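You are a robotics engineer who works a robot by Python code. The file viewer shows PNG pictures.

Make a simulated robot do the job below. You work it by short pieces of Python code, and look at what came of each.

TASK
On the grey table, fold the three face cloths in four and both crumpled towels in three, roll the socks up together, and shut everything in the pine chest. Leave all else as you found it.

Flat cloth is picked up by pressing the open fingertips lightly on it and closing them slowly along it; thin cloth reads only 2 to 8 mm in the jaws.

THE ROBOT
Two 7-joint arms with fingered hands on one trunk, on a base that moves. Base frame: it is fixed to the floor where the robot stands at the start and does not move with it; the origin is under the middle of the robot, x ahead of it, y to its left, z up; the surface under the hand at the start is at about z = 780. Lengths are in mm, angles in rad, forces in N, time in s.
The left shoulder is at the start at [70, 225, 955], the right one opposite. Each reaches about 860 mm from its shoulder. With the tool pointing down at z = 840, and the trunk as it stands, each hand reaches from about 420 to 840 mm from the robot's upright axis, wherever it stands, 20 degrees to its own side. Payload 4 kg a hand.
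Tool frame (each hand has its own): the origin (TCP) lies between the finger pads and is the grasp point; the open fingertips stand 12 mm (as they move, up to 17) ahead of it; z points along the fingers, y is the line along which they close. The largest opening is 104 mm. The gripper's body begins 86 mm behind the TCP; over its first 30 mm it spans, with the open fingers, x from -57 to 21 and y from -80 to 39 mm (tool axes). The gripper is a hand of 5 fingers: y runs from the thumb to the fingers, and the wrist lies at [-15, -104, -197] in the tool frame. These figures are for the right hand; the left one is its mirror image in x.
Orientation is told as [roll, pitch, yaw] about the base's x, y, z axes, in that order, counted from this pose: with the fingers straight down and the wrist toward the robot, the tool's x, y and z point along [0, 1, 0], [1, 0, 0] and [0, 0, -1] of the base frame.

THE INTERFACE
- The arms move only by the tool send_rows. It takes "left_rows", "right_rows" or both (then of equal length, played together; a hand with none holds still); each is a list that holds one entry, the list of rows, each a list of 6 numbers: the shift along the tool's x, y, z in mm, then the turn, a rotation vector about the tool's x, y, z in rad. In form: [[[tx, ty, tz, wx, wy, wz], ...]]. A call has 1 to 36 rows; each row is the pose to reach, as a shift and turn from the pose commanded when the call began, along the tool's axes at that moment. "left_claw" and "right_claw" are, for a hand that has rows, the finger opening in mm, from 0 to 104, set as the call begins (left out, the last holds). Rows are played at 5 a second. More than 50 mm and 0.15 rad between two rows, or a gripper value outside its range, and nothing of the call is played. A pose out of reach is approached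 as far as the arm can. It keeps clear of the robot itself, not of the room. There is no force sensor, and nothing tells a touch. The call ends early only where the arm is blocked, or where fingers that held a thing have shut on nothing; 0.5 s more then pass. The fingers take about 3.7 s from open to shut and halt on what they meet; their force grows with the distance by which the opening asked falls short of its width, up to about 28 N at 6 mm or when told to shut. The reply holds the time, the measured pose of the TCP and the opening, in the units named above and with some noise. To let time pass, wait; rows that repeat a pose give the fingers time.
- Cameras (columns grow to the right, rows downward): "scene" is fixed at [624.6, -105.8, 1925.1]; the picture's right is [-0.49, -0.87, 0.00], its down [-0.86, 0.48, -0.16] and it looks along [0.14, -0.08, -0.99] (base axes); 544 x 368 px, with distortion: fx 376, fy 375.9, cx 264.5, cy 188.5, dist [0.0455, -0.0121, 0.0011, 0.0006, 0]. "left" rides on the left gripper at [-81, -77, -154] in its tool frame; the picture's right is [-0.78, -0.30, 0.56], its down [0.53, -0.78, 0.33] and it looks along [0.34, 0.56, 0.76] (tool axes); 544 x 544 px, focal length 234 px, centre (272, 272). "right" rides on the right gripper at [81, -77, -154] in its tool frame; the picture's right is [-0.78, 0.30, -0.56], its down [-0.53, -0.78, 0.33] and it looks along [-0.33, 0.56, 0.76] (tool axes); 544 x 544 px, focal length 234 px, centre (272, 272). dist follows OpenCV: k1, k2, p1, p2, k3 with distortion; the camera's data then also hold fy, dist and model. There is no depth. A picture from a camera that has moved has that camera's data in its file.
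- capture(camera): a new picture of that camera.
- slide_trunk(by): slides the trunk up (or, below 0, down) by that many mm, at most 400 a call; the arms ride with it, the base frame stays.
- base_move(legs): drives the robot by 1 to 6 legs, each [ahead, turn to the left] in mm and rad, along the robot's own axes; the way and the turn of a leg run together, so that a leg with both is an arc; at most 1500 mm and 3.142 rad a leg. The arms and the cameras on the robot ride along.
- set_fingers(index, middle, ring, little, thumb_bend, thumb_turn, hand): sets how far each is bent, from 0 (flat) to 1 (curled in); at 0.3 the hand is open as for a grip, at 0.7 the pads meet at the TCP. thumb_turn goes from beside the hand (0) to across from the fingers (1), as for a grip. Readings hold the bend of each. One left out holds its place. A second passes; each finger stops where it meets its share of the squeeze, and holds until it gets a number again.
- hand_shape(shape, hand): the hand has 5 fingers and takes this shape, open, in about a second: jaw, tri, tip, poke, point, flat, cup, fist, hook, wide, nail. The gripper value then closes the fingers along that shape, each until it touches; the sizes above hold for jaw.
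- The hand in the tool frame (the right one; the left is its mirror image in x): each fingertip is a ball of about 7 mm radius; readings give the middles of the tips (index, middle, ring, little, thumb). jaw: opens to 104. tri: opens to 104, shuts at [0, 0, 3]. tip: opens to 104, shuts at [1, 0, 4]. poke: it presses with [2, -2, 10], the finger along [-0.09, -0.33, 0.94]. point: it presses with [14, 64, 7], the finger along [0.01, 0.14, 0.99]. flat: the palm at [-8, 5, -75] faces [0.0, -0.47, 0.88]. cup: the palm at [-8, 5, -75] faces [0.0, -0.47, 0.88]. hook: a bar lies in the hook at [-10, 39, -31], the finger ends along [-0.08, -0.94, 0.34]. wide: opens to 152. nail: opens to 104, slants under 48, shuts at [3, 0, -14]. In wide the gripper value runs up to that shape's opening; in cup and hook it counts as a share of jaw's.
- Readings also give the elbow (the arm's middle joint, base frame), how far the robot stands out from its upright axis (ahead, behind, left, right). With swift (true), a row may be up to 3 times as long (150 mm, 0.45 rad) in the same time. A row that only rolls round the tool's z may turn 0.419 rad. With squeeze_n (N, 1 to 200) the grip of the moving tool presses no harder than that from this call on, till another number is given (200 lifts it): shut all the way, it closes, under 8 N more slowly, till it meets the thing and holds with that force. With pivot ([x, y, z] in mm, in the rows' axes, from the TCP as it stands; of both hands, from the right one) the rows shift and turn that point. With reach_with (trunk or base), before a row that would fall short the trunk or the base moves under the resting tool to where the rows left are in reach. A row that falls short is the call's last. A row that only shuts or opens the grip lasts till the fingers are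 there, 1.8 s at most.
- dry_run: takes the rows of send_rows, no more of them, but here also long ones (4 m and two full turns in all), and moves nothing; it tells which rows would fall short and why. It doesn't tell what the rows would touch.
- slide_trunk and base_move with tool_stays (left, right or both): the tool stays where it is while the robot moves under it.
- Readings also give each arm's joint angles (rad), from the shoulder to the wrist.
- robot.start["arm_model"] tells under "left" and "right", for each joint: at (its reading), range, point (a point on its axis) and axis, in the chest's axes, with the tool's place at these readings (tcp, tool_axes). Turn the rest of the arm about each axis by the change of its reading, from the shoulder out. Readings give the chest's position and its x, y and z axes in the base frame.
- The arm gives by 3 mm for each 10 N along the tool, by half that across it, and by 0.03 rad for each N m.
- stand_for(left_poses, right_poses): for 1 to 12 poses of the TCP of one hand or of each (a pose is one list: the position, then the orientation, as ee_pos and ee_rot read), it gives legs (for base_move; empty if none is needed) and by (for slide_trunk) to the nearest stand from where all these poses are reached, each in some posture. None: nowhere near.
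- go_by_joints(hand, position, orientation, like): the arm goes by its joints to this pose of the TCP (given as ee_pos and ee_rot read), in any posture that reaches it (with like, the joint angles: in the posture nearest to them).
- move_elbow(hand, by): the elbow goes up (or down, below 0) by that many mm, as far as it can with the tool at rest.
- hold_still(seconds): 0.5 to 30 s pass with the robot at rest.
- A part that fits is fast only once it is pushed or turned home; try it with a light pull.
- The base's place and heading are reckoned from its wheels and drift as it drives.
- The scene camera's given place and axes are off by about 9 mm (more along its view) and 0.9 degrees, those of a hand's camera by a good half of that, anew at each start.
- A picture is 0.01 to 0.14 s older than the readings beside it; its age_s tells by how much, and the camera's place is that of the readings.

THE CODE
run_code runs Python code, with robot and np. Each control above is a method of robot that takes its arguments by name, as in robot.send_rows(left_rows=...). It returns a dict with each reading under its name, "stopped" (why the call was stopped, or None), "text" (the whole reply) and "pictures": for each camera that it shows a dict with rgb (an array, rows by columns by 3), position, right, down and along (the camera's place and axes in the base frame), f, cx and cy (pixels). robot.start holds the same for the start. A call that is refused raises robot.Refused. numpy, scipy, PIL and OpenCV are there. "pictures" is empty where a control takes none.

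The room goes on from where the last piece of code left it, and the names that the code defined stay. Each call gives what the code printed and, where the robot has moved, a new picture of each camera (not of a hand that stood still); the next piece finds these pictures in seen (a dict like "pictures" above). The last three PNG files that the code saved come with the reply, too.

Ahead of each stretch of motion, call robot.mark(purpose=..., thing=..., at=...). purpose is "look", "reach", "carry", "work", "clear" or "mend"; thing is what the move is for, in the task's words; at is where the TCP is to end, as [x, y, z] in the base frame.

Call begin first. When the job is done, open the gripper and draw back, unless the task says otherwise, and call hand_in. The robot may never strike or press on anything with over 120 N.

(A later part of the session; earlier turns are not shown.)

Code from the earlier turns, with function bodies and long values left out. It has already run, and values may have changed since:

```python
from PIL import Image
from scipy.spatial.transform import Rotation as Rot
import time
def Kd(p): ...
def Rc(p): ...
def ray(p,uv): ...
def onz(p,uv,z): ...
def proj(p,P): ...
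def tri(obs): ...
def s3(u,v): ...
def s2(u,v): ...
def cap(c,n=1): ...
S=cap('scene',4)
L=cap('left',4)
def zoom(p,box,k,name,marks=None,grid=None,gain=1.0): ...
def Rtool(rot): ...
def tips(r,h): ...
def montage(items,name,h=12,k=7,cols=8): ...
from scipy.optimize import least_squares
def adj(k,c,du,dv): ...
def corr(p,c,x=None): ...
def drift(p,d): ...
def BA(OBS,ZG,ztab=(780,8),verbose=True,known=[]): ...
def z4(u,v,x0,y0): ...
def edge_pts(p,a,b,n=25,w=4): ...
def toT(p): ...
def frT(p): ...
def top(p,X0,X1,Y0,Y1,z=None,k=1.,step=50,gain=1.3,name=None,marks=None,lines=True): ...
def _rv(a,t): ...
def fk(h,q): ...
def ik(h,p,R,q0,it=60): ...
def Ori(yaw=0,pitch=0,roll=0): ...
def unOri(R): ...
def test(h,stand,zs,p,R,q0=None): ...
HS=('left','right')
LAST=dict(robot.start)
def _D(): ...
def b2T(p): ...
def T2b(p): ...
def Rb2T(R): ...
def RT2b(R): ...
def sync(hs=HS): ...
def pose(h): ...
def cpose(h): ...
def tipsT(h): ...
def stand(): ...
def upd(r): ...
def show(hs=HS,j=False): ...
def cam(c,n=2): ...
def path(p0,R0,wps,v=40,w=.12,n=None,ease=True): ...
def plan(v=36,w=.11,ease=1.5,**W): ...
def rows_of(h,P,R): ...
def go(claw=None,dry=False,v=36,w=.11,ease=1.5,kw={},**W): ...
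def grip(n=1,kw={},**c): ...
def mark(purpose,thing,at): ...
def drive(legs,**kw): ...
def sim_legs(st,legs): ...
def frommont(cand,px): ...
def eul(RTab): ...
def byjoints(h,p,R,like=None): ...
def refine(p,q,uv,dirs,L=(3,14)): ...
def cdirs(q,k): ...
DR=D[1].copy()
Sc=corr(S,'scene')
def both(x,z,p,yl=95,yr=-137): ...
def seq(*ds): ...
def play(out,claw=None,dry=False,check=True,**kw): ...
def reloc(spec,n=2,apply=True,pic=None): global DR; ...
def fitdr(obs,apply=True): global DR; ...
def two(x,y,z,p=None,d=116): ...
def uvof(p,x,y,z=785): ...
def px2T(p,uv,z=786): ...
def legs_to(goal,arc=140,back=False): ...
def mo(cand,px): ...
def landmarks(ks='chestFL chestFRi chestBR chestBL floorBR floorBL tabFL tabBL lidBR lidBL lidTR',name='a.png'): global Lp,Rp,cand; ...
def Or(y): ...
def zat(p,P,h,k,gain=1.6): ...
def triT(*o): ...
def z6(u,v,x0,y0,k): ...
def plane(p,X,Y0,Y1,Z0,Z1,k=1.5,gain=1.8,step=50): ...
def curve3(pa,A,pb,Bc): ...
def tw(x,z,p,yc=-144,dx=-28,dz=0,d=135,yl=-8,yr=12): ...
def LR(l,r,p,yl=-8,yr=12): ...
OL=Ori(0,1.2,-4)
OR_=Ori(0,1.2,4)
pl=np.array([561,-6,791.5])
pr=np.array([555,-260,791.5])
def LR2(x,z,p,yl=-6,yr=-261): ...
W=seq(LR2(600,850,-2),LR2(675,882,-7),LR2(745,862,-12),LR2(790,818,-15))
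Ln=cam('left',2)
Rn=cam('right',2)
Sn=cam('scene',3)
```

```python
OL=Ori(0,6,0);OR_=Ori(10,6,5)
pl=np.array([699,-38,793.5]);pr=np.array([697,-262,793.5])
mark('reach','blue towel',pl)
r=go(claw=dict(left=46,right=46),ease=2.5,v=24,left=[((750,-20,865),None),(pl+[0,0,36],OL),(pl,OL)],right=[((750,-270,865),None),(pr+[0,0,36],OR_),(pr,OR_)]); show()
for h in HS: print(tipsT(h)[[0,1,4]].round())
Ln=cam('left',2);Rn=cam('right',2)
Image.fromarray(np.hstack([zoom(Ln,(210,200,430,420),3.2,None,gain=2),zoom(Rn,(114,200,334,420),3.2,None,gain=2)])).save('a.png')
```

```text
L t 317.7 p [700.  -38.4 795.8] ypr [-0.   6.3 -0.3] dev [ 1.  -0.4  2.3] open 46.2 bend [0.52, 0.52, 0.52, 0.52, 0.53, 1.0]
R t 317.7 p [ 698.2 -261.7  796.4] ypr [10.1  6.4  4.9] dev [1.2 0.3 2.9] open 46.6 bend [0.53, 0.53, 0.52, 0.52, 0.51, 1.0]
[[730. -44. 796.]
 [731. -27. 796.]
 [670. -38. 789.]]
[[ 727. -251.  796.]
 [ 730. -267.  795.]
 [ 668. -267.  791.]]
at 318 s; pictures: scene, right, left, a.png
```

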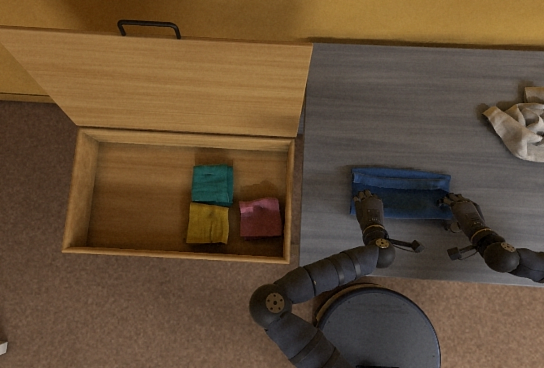

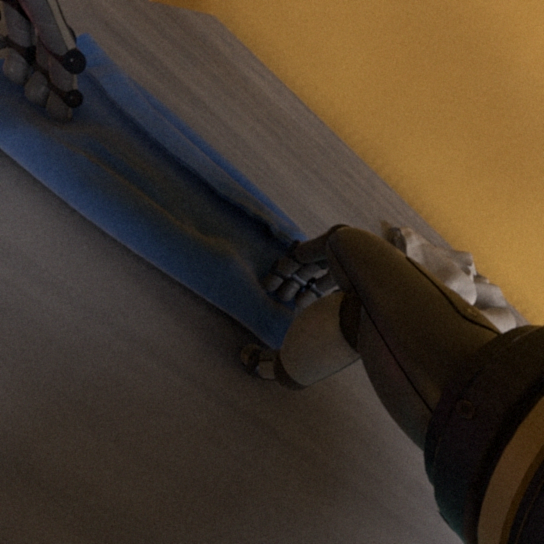

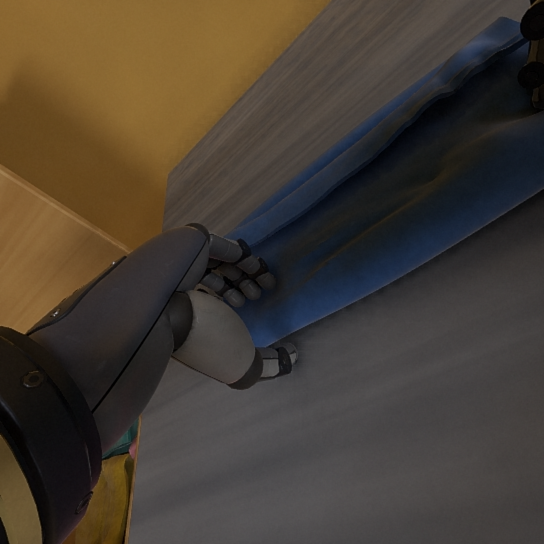

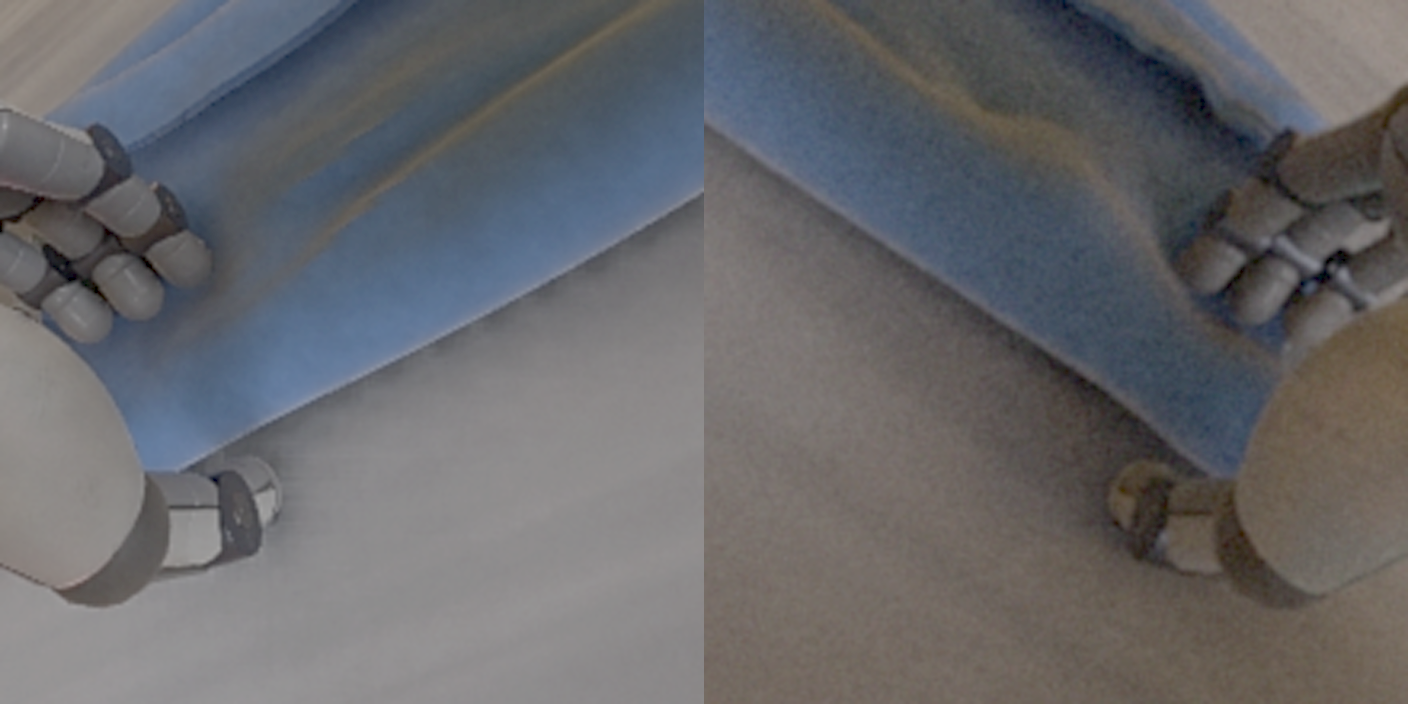

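```python
r=grip(n=3,left=0,right=0); show()
for h in HS: print(LAST[h+'_fingertips'])
mark('carry','blue towel',(720,-38,960))
r=go(v=16,ease=3,left=[(pl+[8,0,60],None),((720,-38,960),Ori(0,8,0))],right=[(pr+[8,0,60],None),((720,-262,960),Ori(10,8,5))]); show()
time.sleep(1);Ln=cam('left',1);Rn=cam('right',1);Sn=cam('scene',2)
Image.fromarray(np.hstack([zoom(Ln,(220,130,544,450),2.2,None,gain=2),zoom(Rn,(0,130,324,450),2.2,None,gain=2)])).save('a.png')
```

```text
L t 320.5 p [700.3 -40.  798.2] ypr [-0.3  6.5 -0.4] dev [ 1.3 -2.   4.7] open 8.8 bend [0.65, 0.66, 0.69, 0.7, 0.68, 1.0]
R t 320.5 p [ 698.1 -260.9  797.9] ypr [10.1  6.6  5.1] dev [1.1 1.1 4.4] open 6.8 bend [0.64, 0.64, 0.7, 0.69, 0.7, 1.0]
[[-5.5, 13.7, 4.1], [10.5, 13.0, 3.7], [28.3, 8.9, -0.3], [44.0, 10.0, -13.3], [-1.7, -7.8, 1.9]]
[[7.5, 12.8, 5.7], [-11.0, 16.5, 2.6], [-28.3, 7.9, 0.7], [-42.8, 10.6, -11.8], [0.6, -6.2, 2.1]]
L t 323.7 p [721.5 -38.1 959. ] ypr [ 0.1  7.9 -0. ] dev [ 1.5 -0.1 -1. ] open 6.8 bend [0.65, 0.66, 0.7, 0.7, 0.68, 1.0]
R t 323.7 p [ 721.5 -261.9  958.6] ypr [9.9 7.8 4.9] dev [ 1.5  0.1 -1.4] open 6.5 bend [0.64, 0.65, 0.7, 0.7, 0.7, 1.0]
at 325 s; pictures: scene, right, left, a.png
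```

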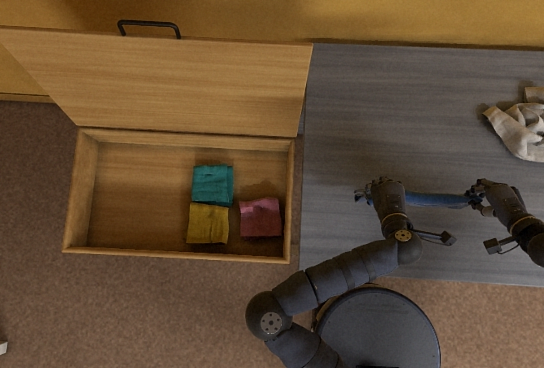

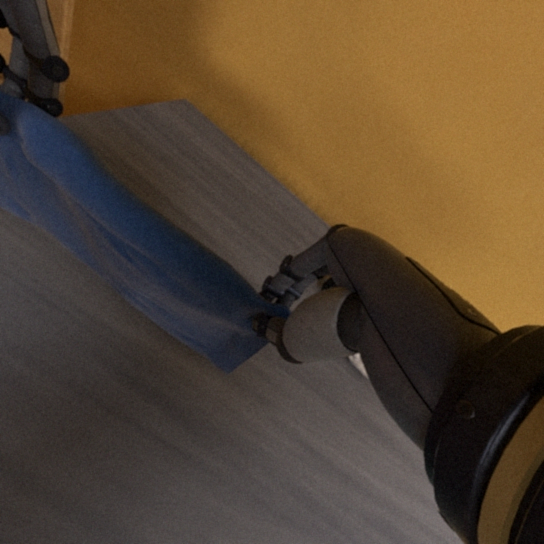

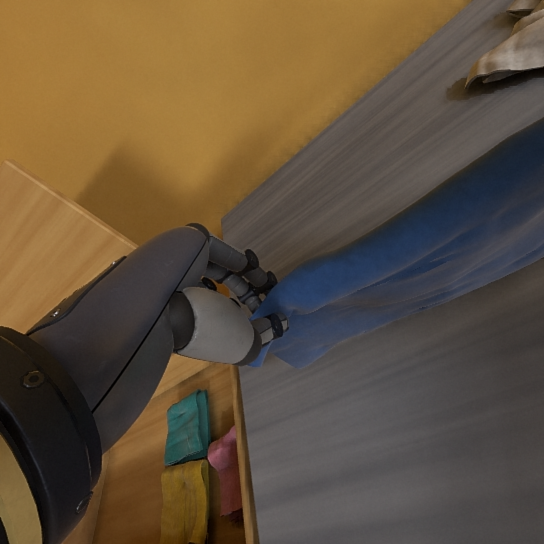

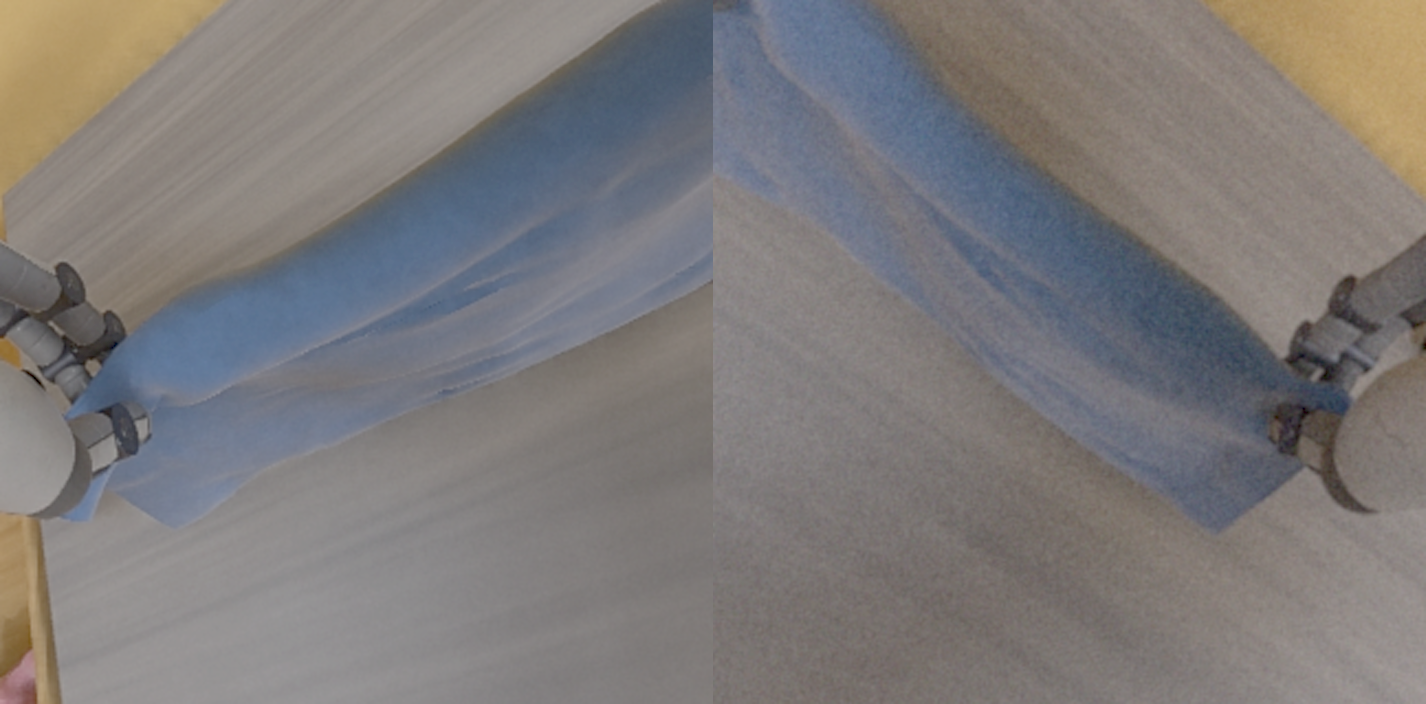

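```python
Lc=corr(L,'left'); print('white legs',px2T(Lc,(233,396),0),px2T(Lc,(179,375),0))
lg=legs_to(np.array([165,605,0.]),arc=130); print(np.round(lg), sim_legs(stand(),lg[:2]))
if px2T(Lc,(233,396),0)[1]>1250:
    mark('carry','blue towel',(720,786,960))
    drive(lg); show(); landmarks()
```

```text
white legs [  30.4 1472.1    0. ] [  33.9 2083.7    0. ]
[[  0.  95.]
 [742.   0.]
 [130. -96.]] [ 87.6 519.4  95.7]
stand [162.5 604.3  -0.4]
L t 337.3 p [730.8 771.1 959.5] ypr [-1.1  7.9  0. ] dev [0. 0. 0.] open 4.8 bend [0.65, 0.66, 0.72, 0.71, 0.7, 1.0]
R t 337.3 p [726.  547.8 959.2] ypr [8.9 7.8 4.9] dev [0. 0. 0.] open 5.4 bend [0.63, 0.64, 0.7, 0.7, 0.71, 1.0]
at 338 s; pictures: scene, right, left, a.png
```

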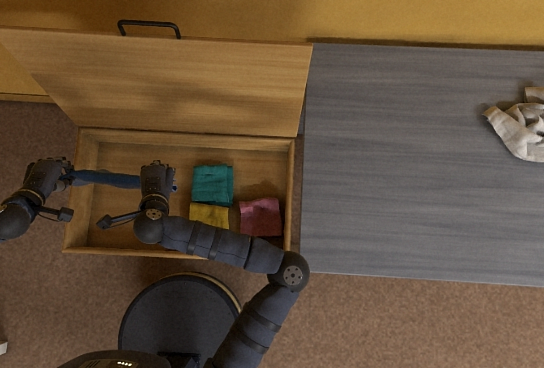

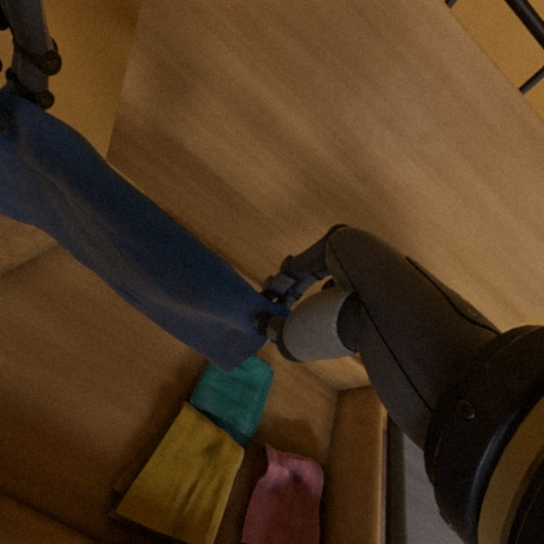

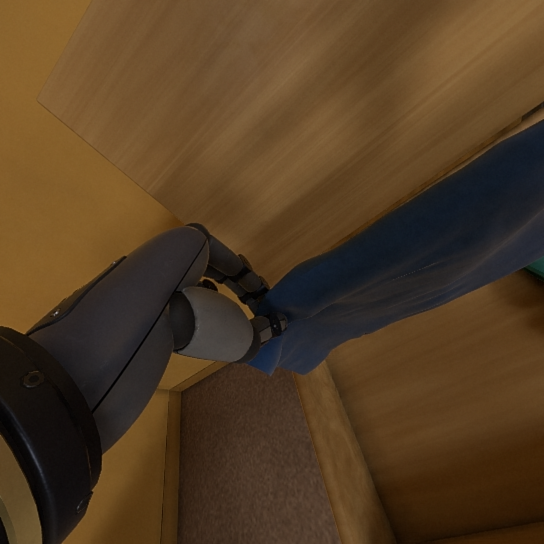

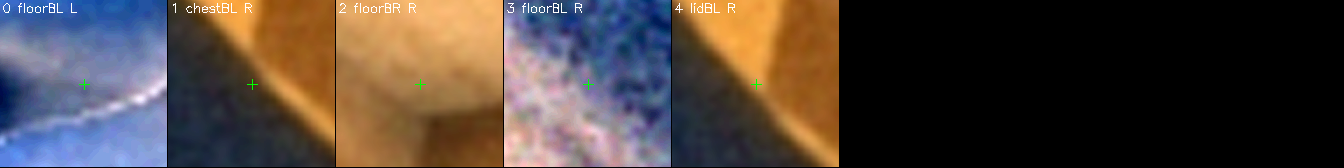

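```python
Ln=cam('left',3);Rn=cam('right',3);Sn=cam('scene',3)
Image.fromarray(np.hstack([top(Sn,520,940,160,560,k=1.4,z=655,gain=2),top(Rn,520,940,160,560,k=1.4,z=655,gain=2),top(Ln,520,940,680,920,k=1.4,z=758,gain=2)])).save('a.png')
print(triT((Ln,(300,373)),(Rn,(0,208))))
```

```text
(array([750.1, 855.3, 772.3]), [1.9, 2.7])
at 338 s; pictures: a.png
```

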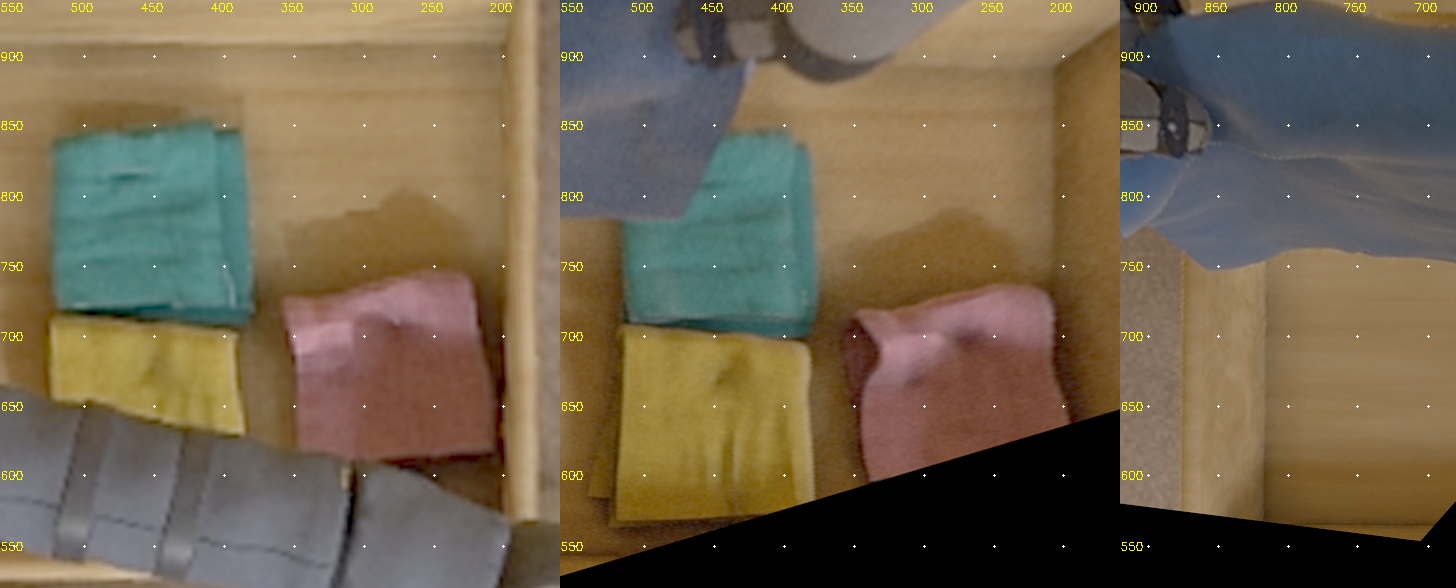

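```python
def shiftDR(dx,dy):
    global DR
    v=frT([dx,dy,0]); DR=DR+[v[0],v[1],0]
shiftDR(7,4)
def LR3(x,z,p,yl=787,yr=563): return dict(left=((x,yl,z),Ori(0,p,0)),right=((x,yr,z),Ori(10,p,5)))
W=seq(LR3(835,890,12),LR3(878,800,15),LR3(868,760,15),LR3(822,718,17),LR3(780,682,19),LR3(755,665,20))
mark('carry','blue towel',(755,787,665))
r=go(v=18,ease=2.5,**W); show()
Ln=cam('left',2);Rn=cam('right',2);Sn=cam('scene',3)
Image.fromarray(np.hstack([top(p,680,920,490,880,k=1.35,z=650,gain=2.2) for p in (Sn,Ln,Rn)])).save('a.png')
```

```text
L t 343.6 p [755.1 786.6 665.2] ypr [-0.  19.7  0.2] dev [ 0.1 -0.4  0.2] open 4.4 bend [0.64, 0.65, 0.72, 0.71, 0.7, 1.0]
R t 343.6 p [754.9 563.1 665. ] ypr [10.3 19.7  4.8] dev [-0.1  0.1  0. ] open 5.1 bend [0.62, 0.64, 0.7, 0.7, 0.71, 1.0]
at 344 s; pictures: scene, right, left, a.png
```

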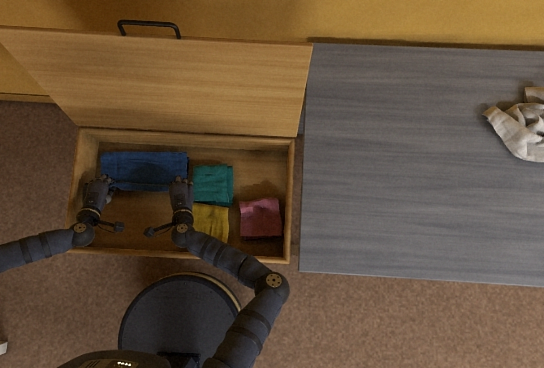

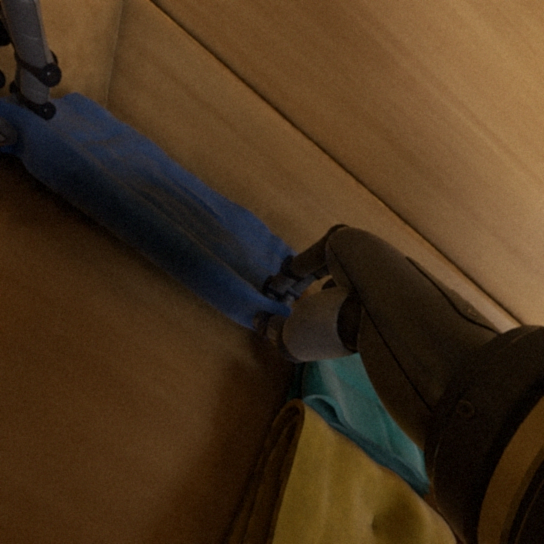

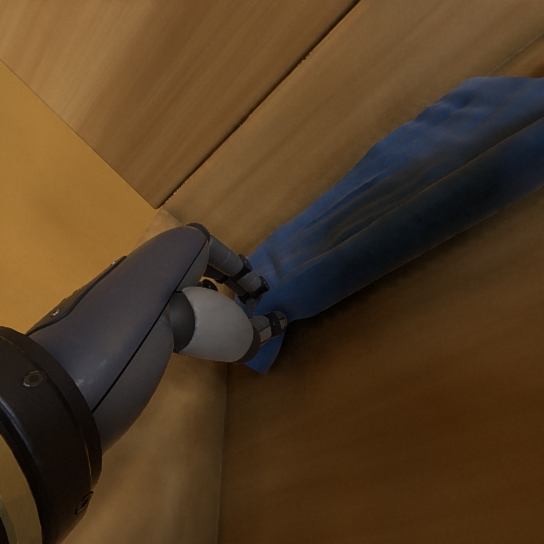

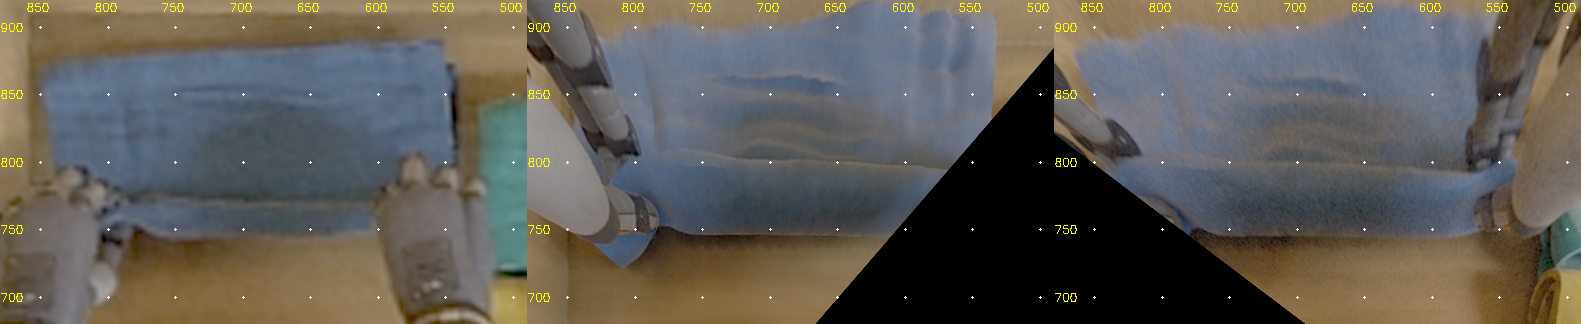

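```python
mark('clear','blue towel',(690,790,930))
r=go(claw=dict(left=34,right=34),v=4,ease=.5,**seq(LR3(746,669,20)))
r=go(v=26,ease=2,left=[((712,785,688),Ori(0,15,0)),((690,783,790),None),((660,790,930),Ori(0,5,-3))],right=[((712,565,688),Ori(10,15,5)),((690,555,790),None),((660,420,930),Ori(10,5,5))]); show()
Ln=cam('left',3);Rn=cam('right',4);Sn=cam('scene',4)
Image.fromarray(np.hstack([top(p,680,920,490,880,k=1.35,z=652,gain=2.2) for p in (Sn,Ln,Rn)])).save('a.png')
Image.fromarray(np.hstack([zat(Rn,[810,600,650],80,4,2.2),zat(Ln,[810,700,650],80,4,2.2)])).save('b.png')
```

```text
L t 348.4 p [659.9 789.6 930.3] ypr [-0.   5.2 -2.8] dev [-0.1 -0.4  0.3] open 35.7 bend [0.57, 0.57, 0.57, 0.57, 0.56, 1.0]
R t 348.4 p [659.6 419.5 930. ] ypr [9.9 5.  5. ] dev [-0.4 -0.5 -0. ] open 34.3 bend [0.57, 0.57, 0.57, 0.57, 0.57, 1.0]
at 348 s; pictures: scene, right, left, a.png, b.png
```

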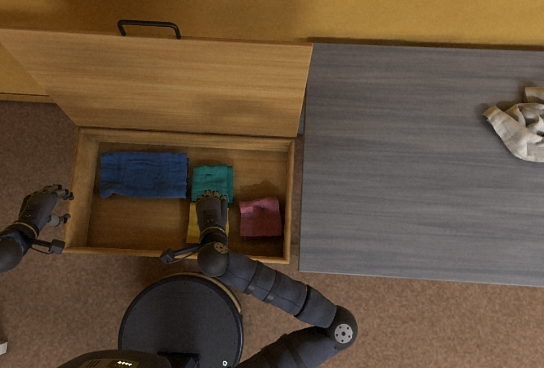

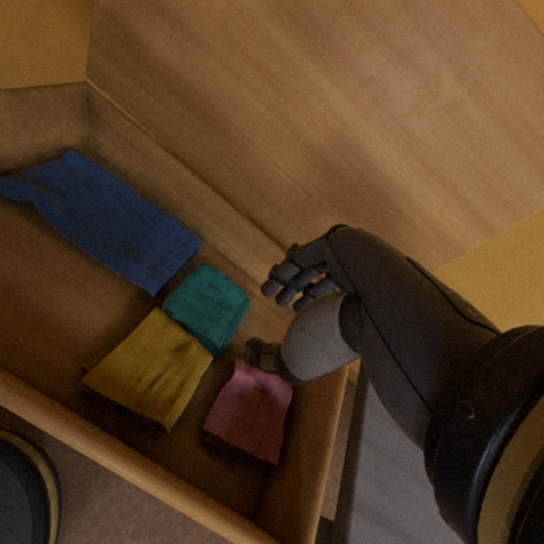

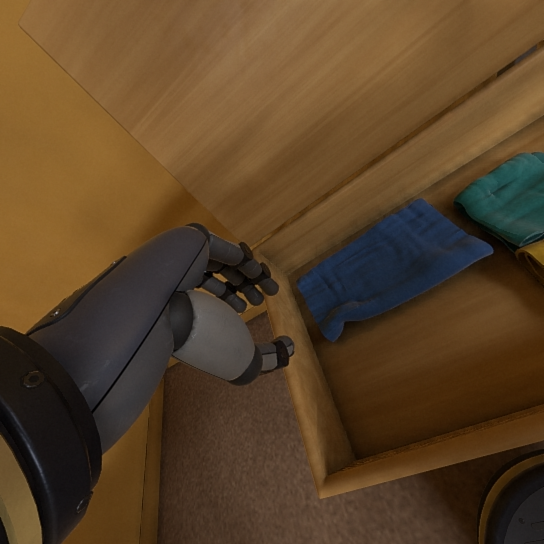

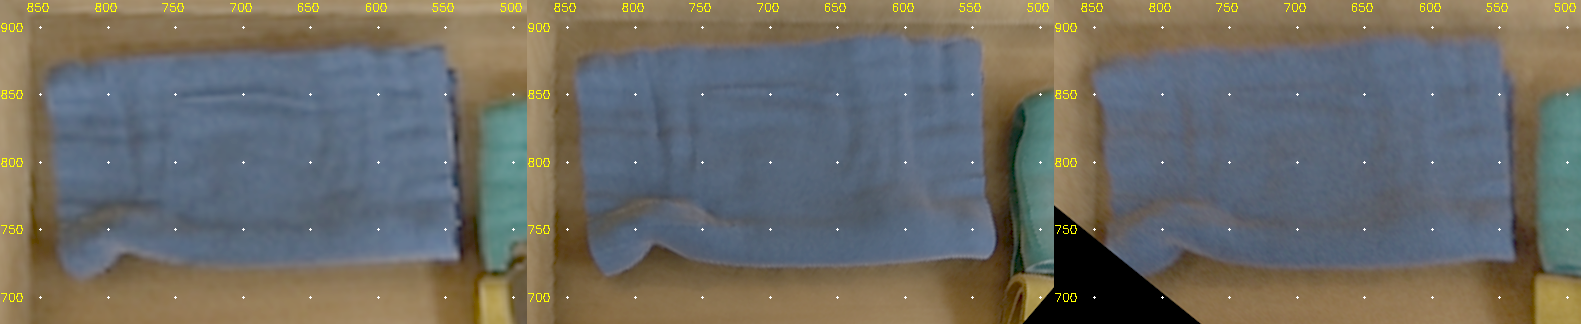

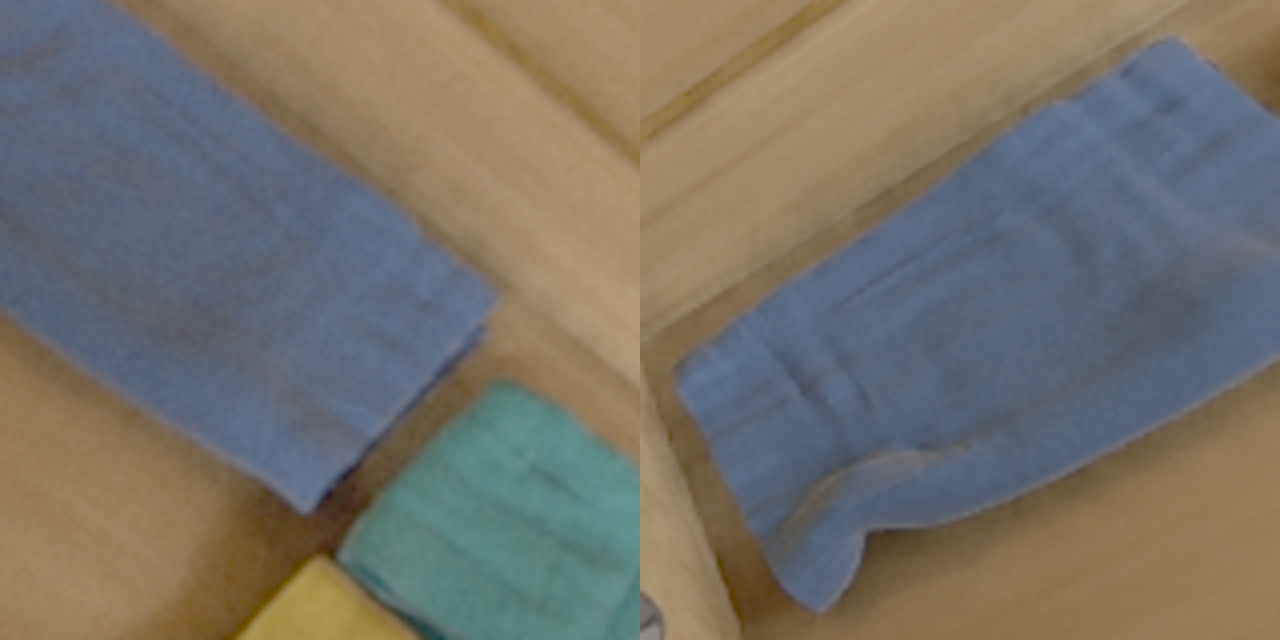

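```python
st=stand()
def mk(x): return [(0,x[0]),(x[1],0),(300,-10-st[2]-x[0])]
s=least_squares(lambda x: sim_legs(st,mk(x))[:2]-[375,-600],[-88,950]); lg=mk(s.x); print(np.round(lg),sim_legs(st,lg[:2]))
mark('reach','white towel',(900,-505,930))
drive(lg); show()
Ln=cam('left',3);Rn=cam('right',3);Sn=cam('scene',3)
Image.fromarray(np.hstack([top(p,840,1270,-760,-360,k=1.3,z=785,gain=1.4) for p in (Sc,Ln,Rn)])).save('a.png')
```

```text
[[  0. -88.]
 [999.   0.]
 [300.  79.]] [ 194.3 -390.   -88.6]
stand [ 373.4 -590.5  -10.7]
L t 360.9 p [ 885.9 -492.8  929.6] ypr [-9.9  4.9 -2.9] dev [0. 0. 0.] open 35.7 bend [0.57, 0.57, 0.57, 0.57, 0.56, 1.0]
R t 360.9 p [ 820.3 -857.2  930. ] ypr [-0.3  5.   5. ] dev [0. 0. 0.] open 34.3 bend [0.57, 0.57, 0.57, 0.57, 0.57, 1.0]
at 361 s; pictures: scene, right, left, a.png
```

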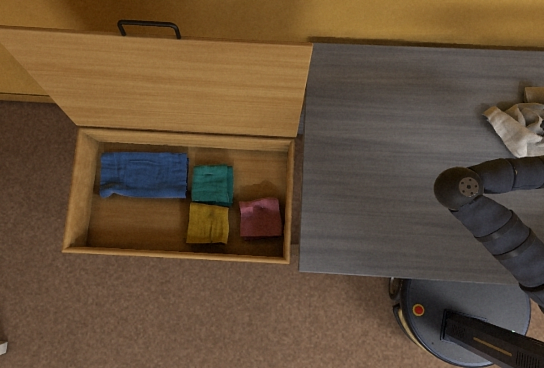

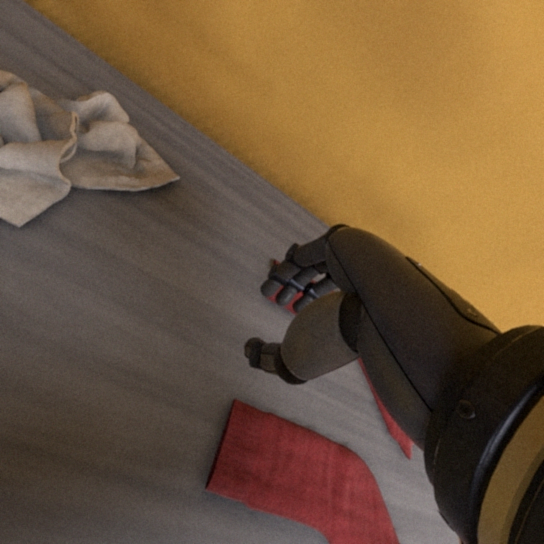

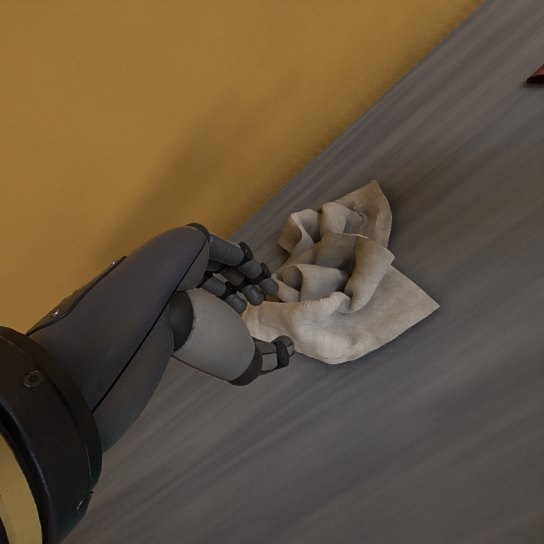

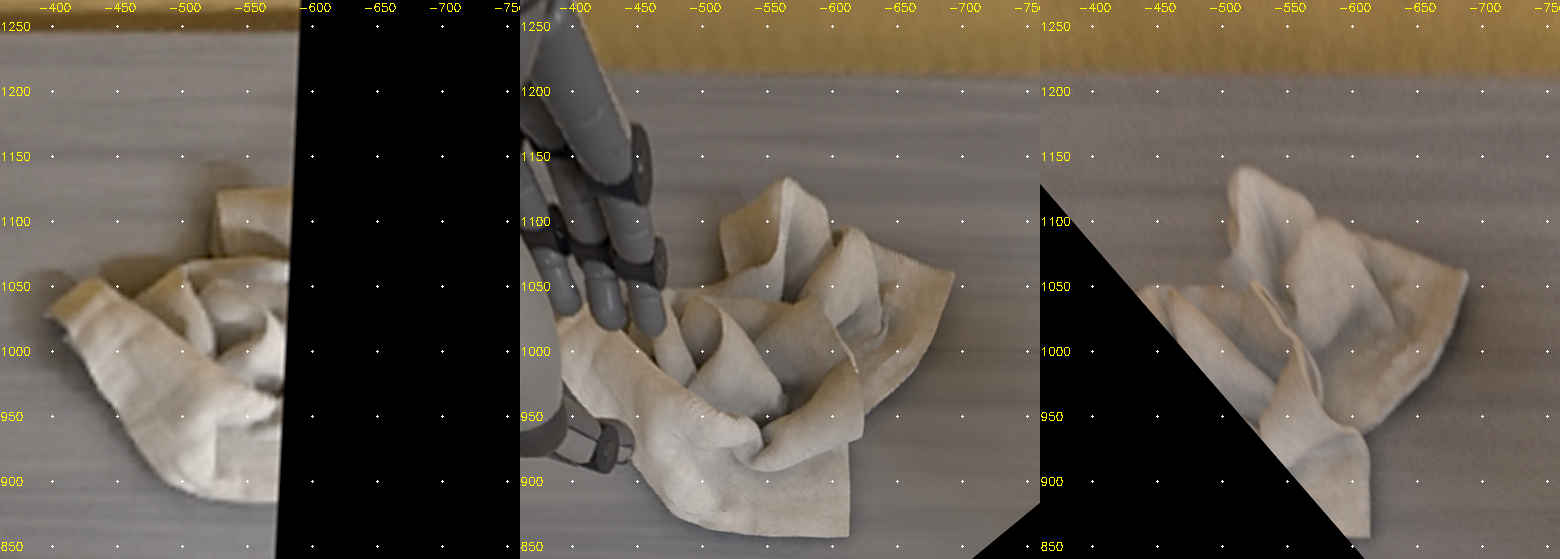

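```python
def fitT(pairs):
    "pairs: (as believed, true) table xy; None for a free coordinate"
    global DR
    bs=[T2b([b[0],b[1],785]) for b,t in pairs]; d0=DR.copy()
    def f(d):
        R=Rot.from_euler('z',d[2]/1000).as_matrix(); r=[]
        for b,(_,t) in zip(bs,pairs):
            q=toT(R@b+[d[0],d[1],0]); r+=[q[i]-t[i] for i in (0,1) if t[i] is not None]
        return np.r_[r,(d-d0)/[30,30,20]]
    s=least_squares(f,DR); DR=s.x; print('DR',DR,'res',s.fun[:-3].round(1),'stand',stand())
fitT([((857,-613),(882,-623)),((1216,-460),(1241,None)),((1210,-750),(1241,None)),((1098,-513),(1123,-526))])
Ln=cam('left',4);Rn=cam('right',4)
W1,e1=triT((Ln,(440,306.5)),(Rn,(19.5,227)));W2,e2=triT((Ln,(375,179)),(Rn,(180,178.5))); print(W1,e1,W2,e2)
Image.fromarray(np.hstack([zoom(Ln,(260,165,450,370),4,None,gain=1.4),zoom(Rn,(0,50,190,255),4,None,gain=1.4)])).save('a.png')
```

```text
DR [ 24.4 -36.9   9.9] res [ 1.7 -2.4  0.5 -3.2  0.9  2.4] stand [ 400.  -606.6  -10.3]
[ 884.4 -625.   782.7] [0.3, 0.3] [1080.7 -703.5  790.1] [0.2, 0.2]
at 361 s; pictures: a.png
```

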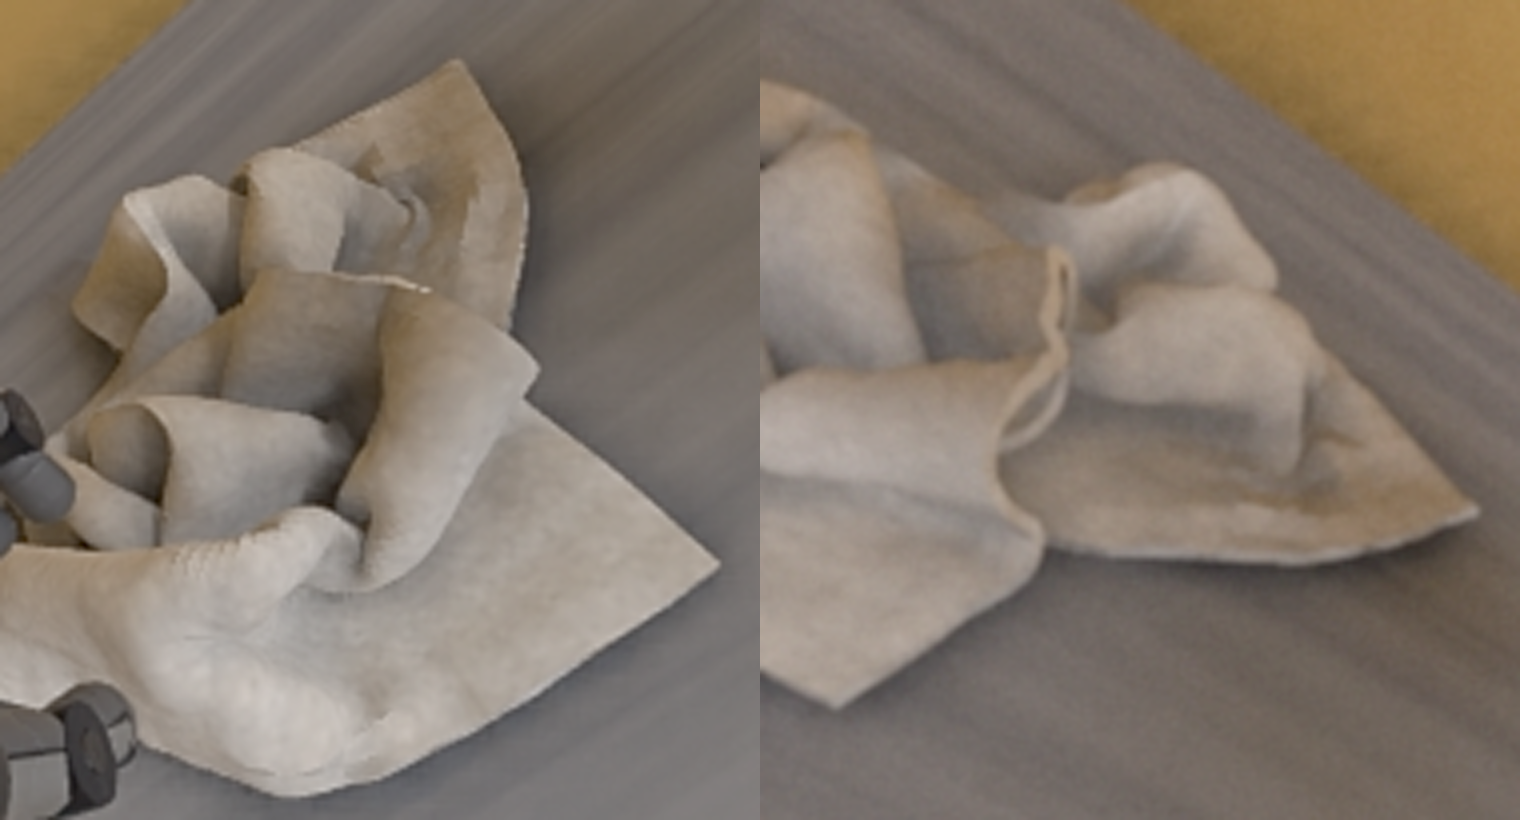

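```python
OR_=Ori(45,1.2,4); dg=np.array([1,1,0])/2**.5
pr=np.array([884.4,-625,791.5])+dg*36
mark('reach','white towel',(1000,-320,860))
r=go(claw=dict(left=50,right=38),v=26,ease=2,left=[((940,-400,915),None),((985,-315,865),Ori(-65,8,-4))],right=[((860,-740,900),None),(pr+[-4,-8,50],OR_)]); show()
Ln=cam('left',4);Rn=cam('right',4);Sn=cam('scene',4)
Image.fromarray(np.hstack([zat(Ln,[1020,-430,805],90,4,1.4),zat(Rn,[1000,-440,805],90,4,1.4)])).save('a.png')
```

```text
L t 363.9 p [ 984.8 -315.3  865.6] ypr [-65.1   8.1  -3.7] dev [-0.2 -0.3  0.6] open 49.6 bend [0.51, 0.51, 0.51, 0.51, 0.5, 1.0]
R t 363.9 p [ 905.5 -607.4  841.8] ypr [45.   1.2  4. ] dev [-0.4  0.2  0.3] open 37.7 bend [0.55, 0.55, 0.55, 0.55, 0.56, 1.0]
at 364 s; pictures: scene, right, left, a.png
```

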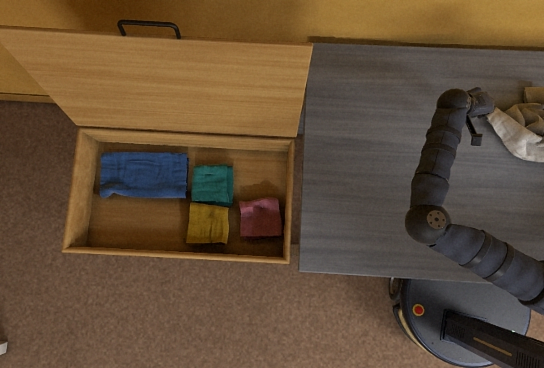

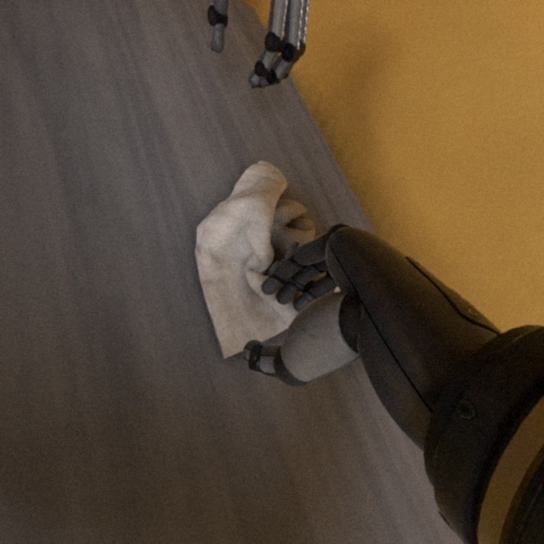

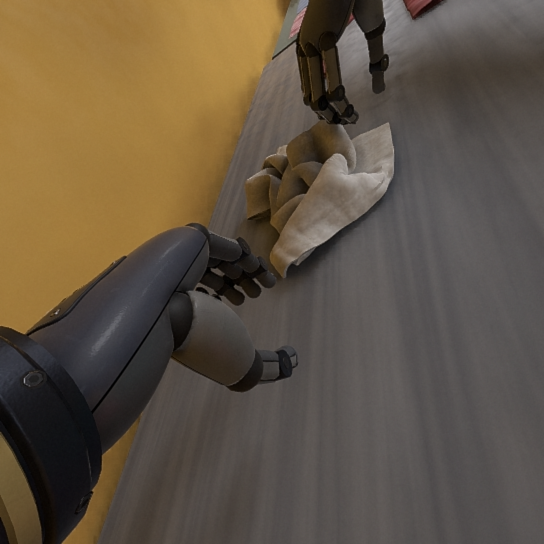

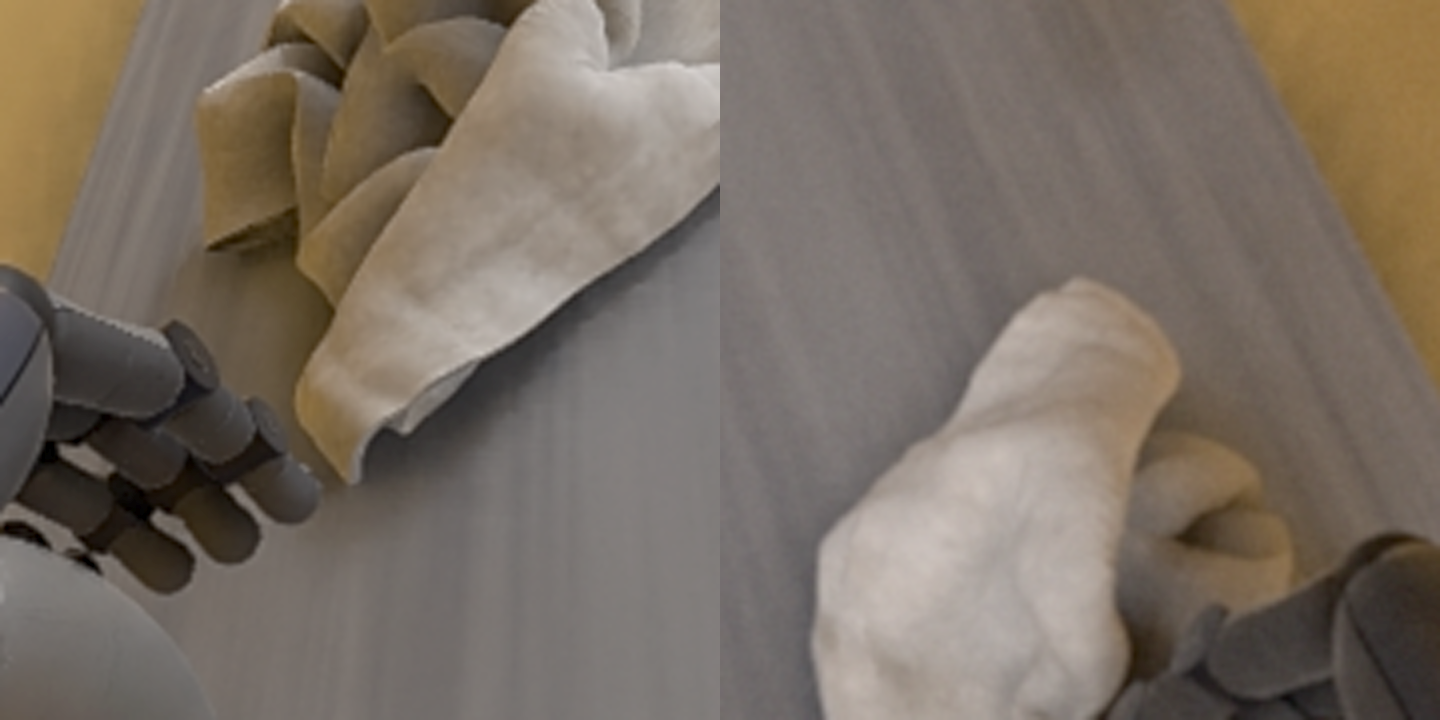

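```python
def zpx(p,P,h,k,u,v):
    o=np.clip(proj(p,frT(P)).astype(int),h,np.array(p['rgb'].shape[1::-1])-h)-h; return z6(u,v,o[0],o[1],k)
l=lambda u,v: zpx(Ln,[1020,-430,805],90,4,u,v); rr=lambda u,v: zpx(Rn,[1000,-440,805],90,4,u-720,v)
Sc8=cam('scene',1); Sold=corr(S,'scene')
print('corner',triT((Ln,l(352,484)),(Rn,rr(1080,277))),triT((Ln,l(352,484)),(Sold,s3(1448,343))))
print('long edge bend',triT((Ln,l(298,405)),(Rn,rr(1178,365))),triT((Ln,l(298,405)),(Sold,s3(1485,319))))
print('edge bump',triT((Ln,l(378,428)),(Rn,rr(1040,295))))
print('pleat',[px2T(Ln,l(405,435),z).round() for z in (785,795)],[px2T(Ln,l(470,375),z).round() for z in (785,795)])
Image.fromarray(np.hstack([top(p,960,1090,-500,-360,k=3.6,z=795,gain=1.3,step=20) for p in (Sold,Ln,Rn)])).save('a.png')
```

```text
corner (array([1025.1, -392. ,  795.6]), [0.3, 0.2]) (array([1021.9, -388.6,  799.8]), [0.4, 0.2])
long edge bend (array([1053. , -428.8,  795. ]), [0.9, 0.8]) (array([1051.5, -428.3,  794.9]), [0.2, 0.1])
edge bump (array([1007.7, -404.1,  799.8]), [5.0, 4.4])
pleat [array([1014., -413.,  785.]), array([1008., -406.,  795.])] [array([ 992., -431.,  785.]), array([ 987., -423.,  795.])]
at 364 s; pictures: a.png
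```

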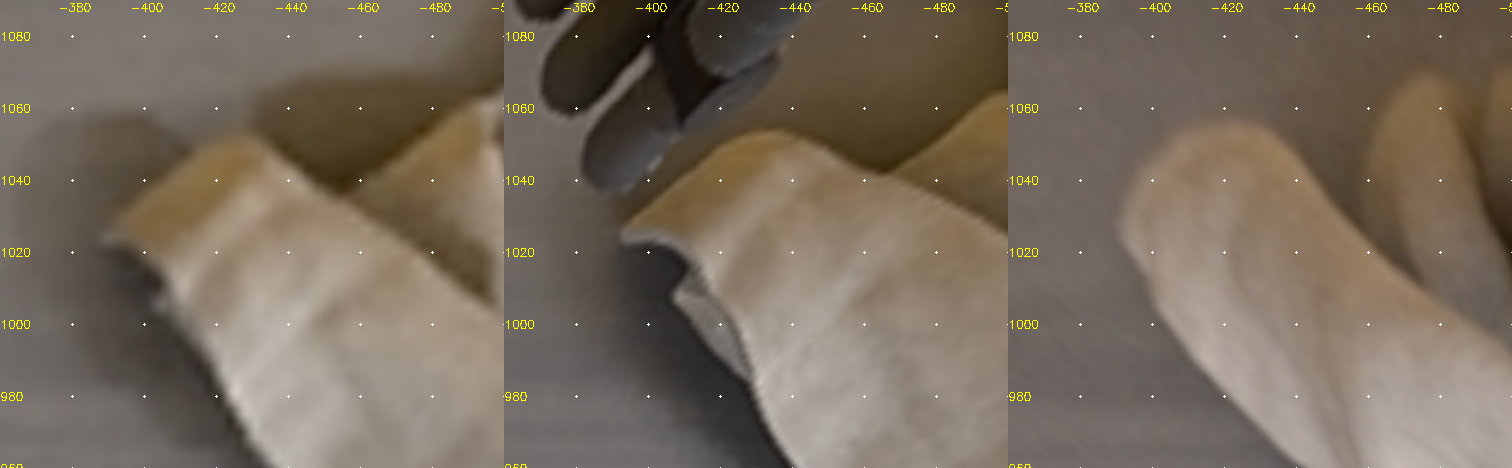

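```python
OL=Ori(-94,42,0); pl=np.array([1024,-404,806.5])
mark('reach','white towel',pl)
r=go(claw=dict(left=30),v=14,w=.1,ease=2,left=[(pl+[-6,55,22],Ori(-90,38,0)),(pl+[2,30,1.5],OL),(pl,OL)],right=[(pr+[0,0,30],None),(pr+[0,0,14],None),(pr,OR_)]); show()
for h in HS: print(tipsT(h)[[0,1,4]].round())
Ln=cam('left',2);Rn=cam('right',2)
Image.fromarray(np.hstack([zoom(Ln,(220,240,360,380),5,None,gain=1.5),zoom(Rn,(184,240,324,380),5,None,gain=1.5)])).save('a.png')
```

```text
L t 367.2 p [1023.4 -403.8  808. ] ypr [-94.1  41.7   0. ] dev [-0.6  0.2  1.5] open 28.6 bend [0.59, 0.59, 0.58, 0.58, 0.6, 1.0]
R t 367.2 p [ 910.  -598.4  797. ] ypr [45.1  2.1  3.7] dev [0.2 1.1 5.5] open 37.4 bend [0.55, 0.56, 0.55, 0.55, 0.56, 1.0]
[[1015. -422.  819.]
 [1033. -424.  820.]
 [1025. -389.  790.]]
[[ 925. -575.  794.]
 [ 935. -588.  794.]
 [ 891. -618.  793.]]
at 367 s; pictures: scene, right, left, a.png
```

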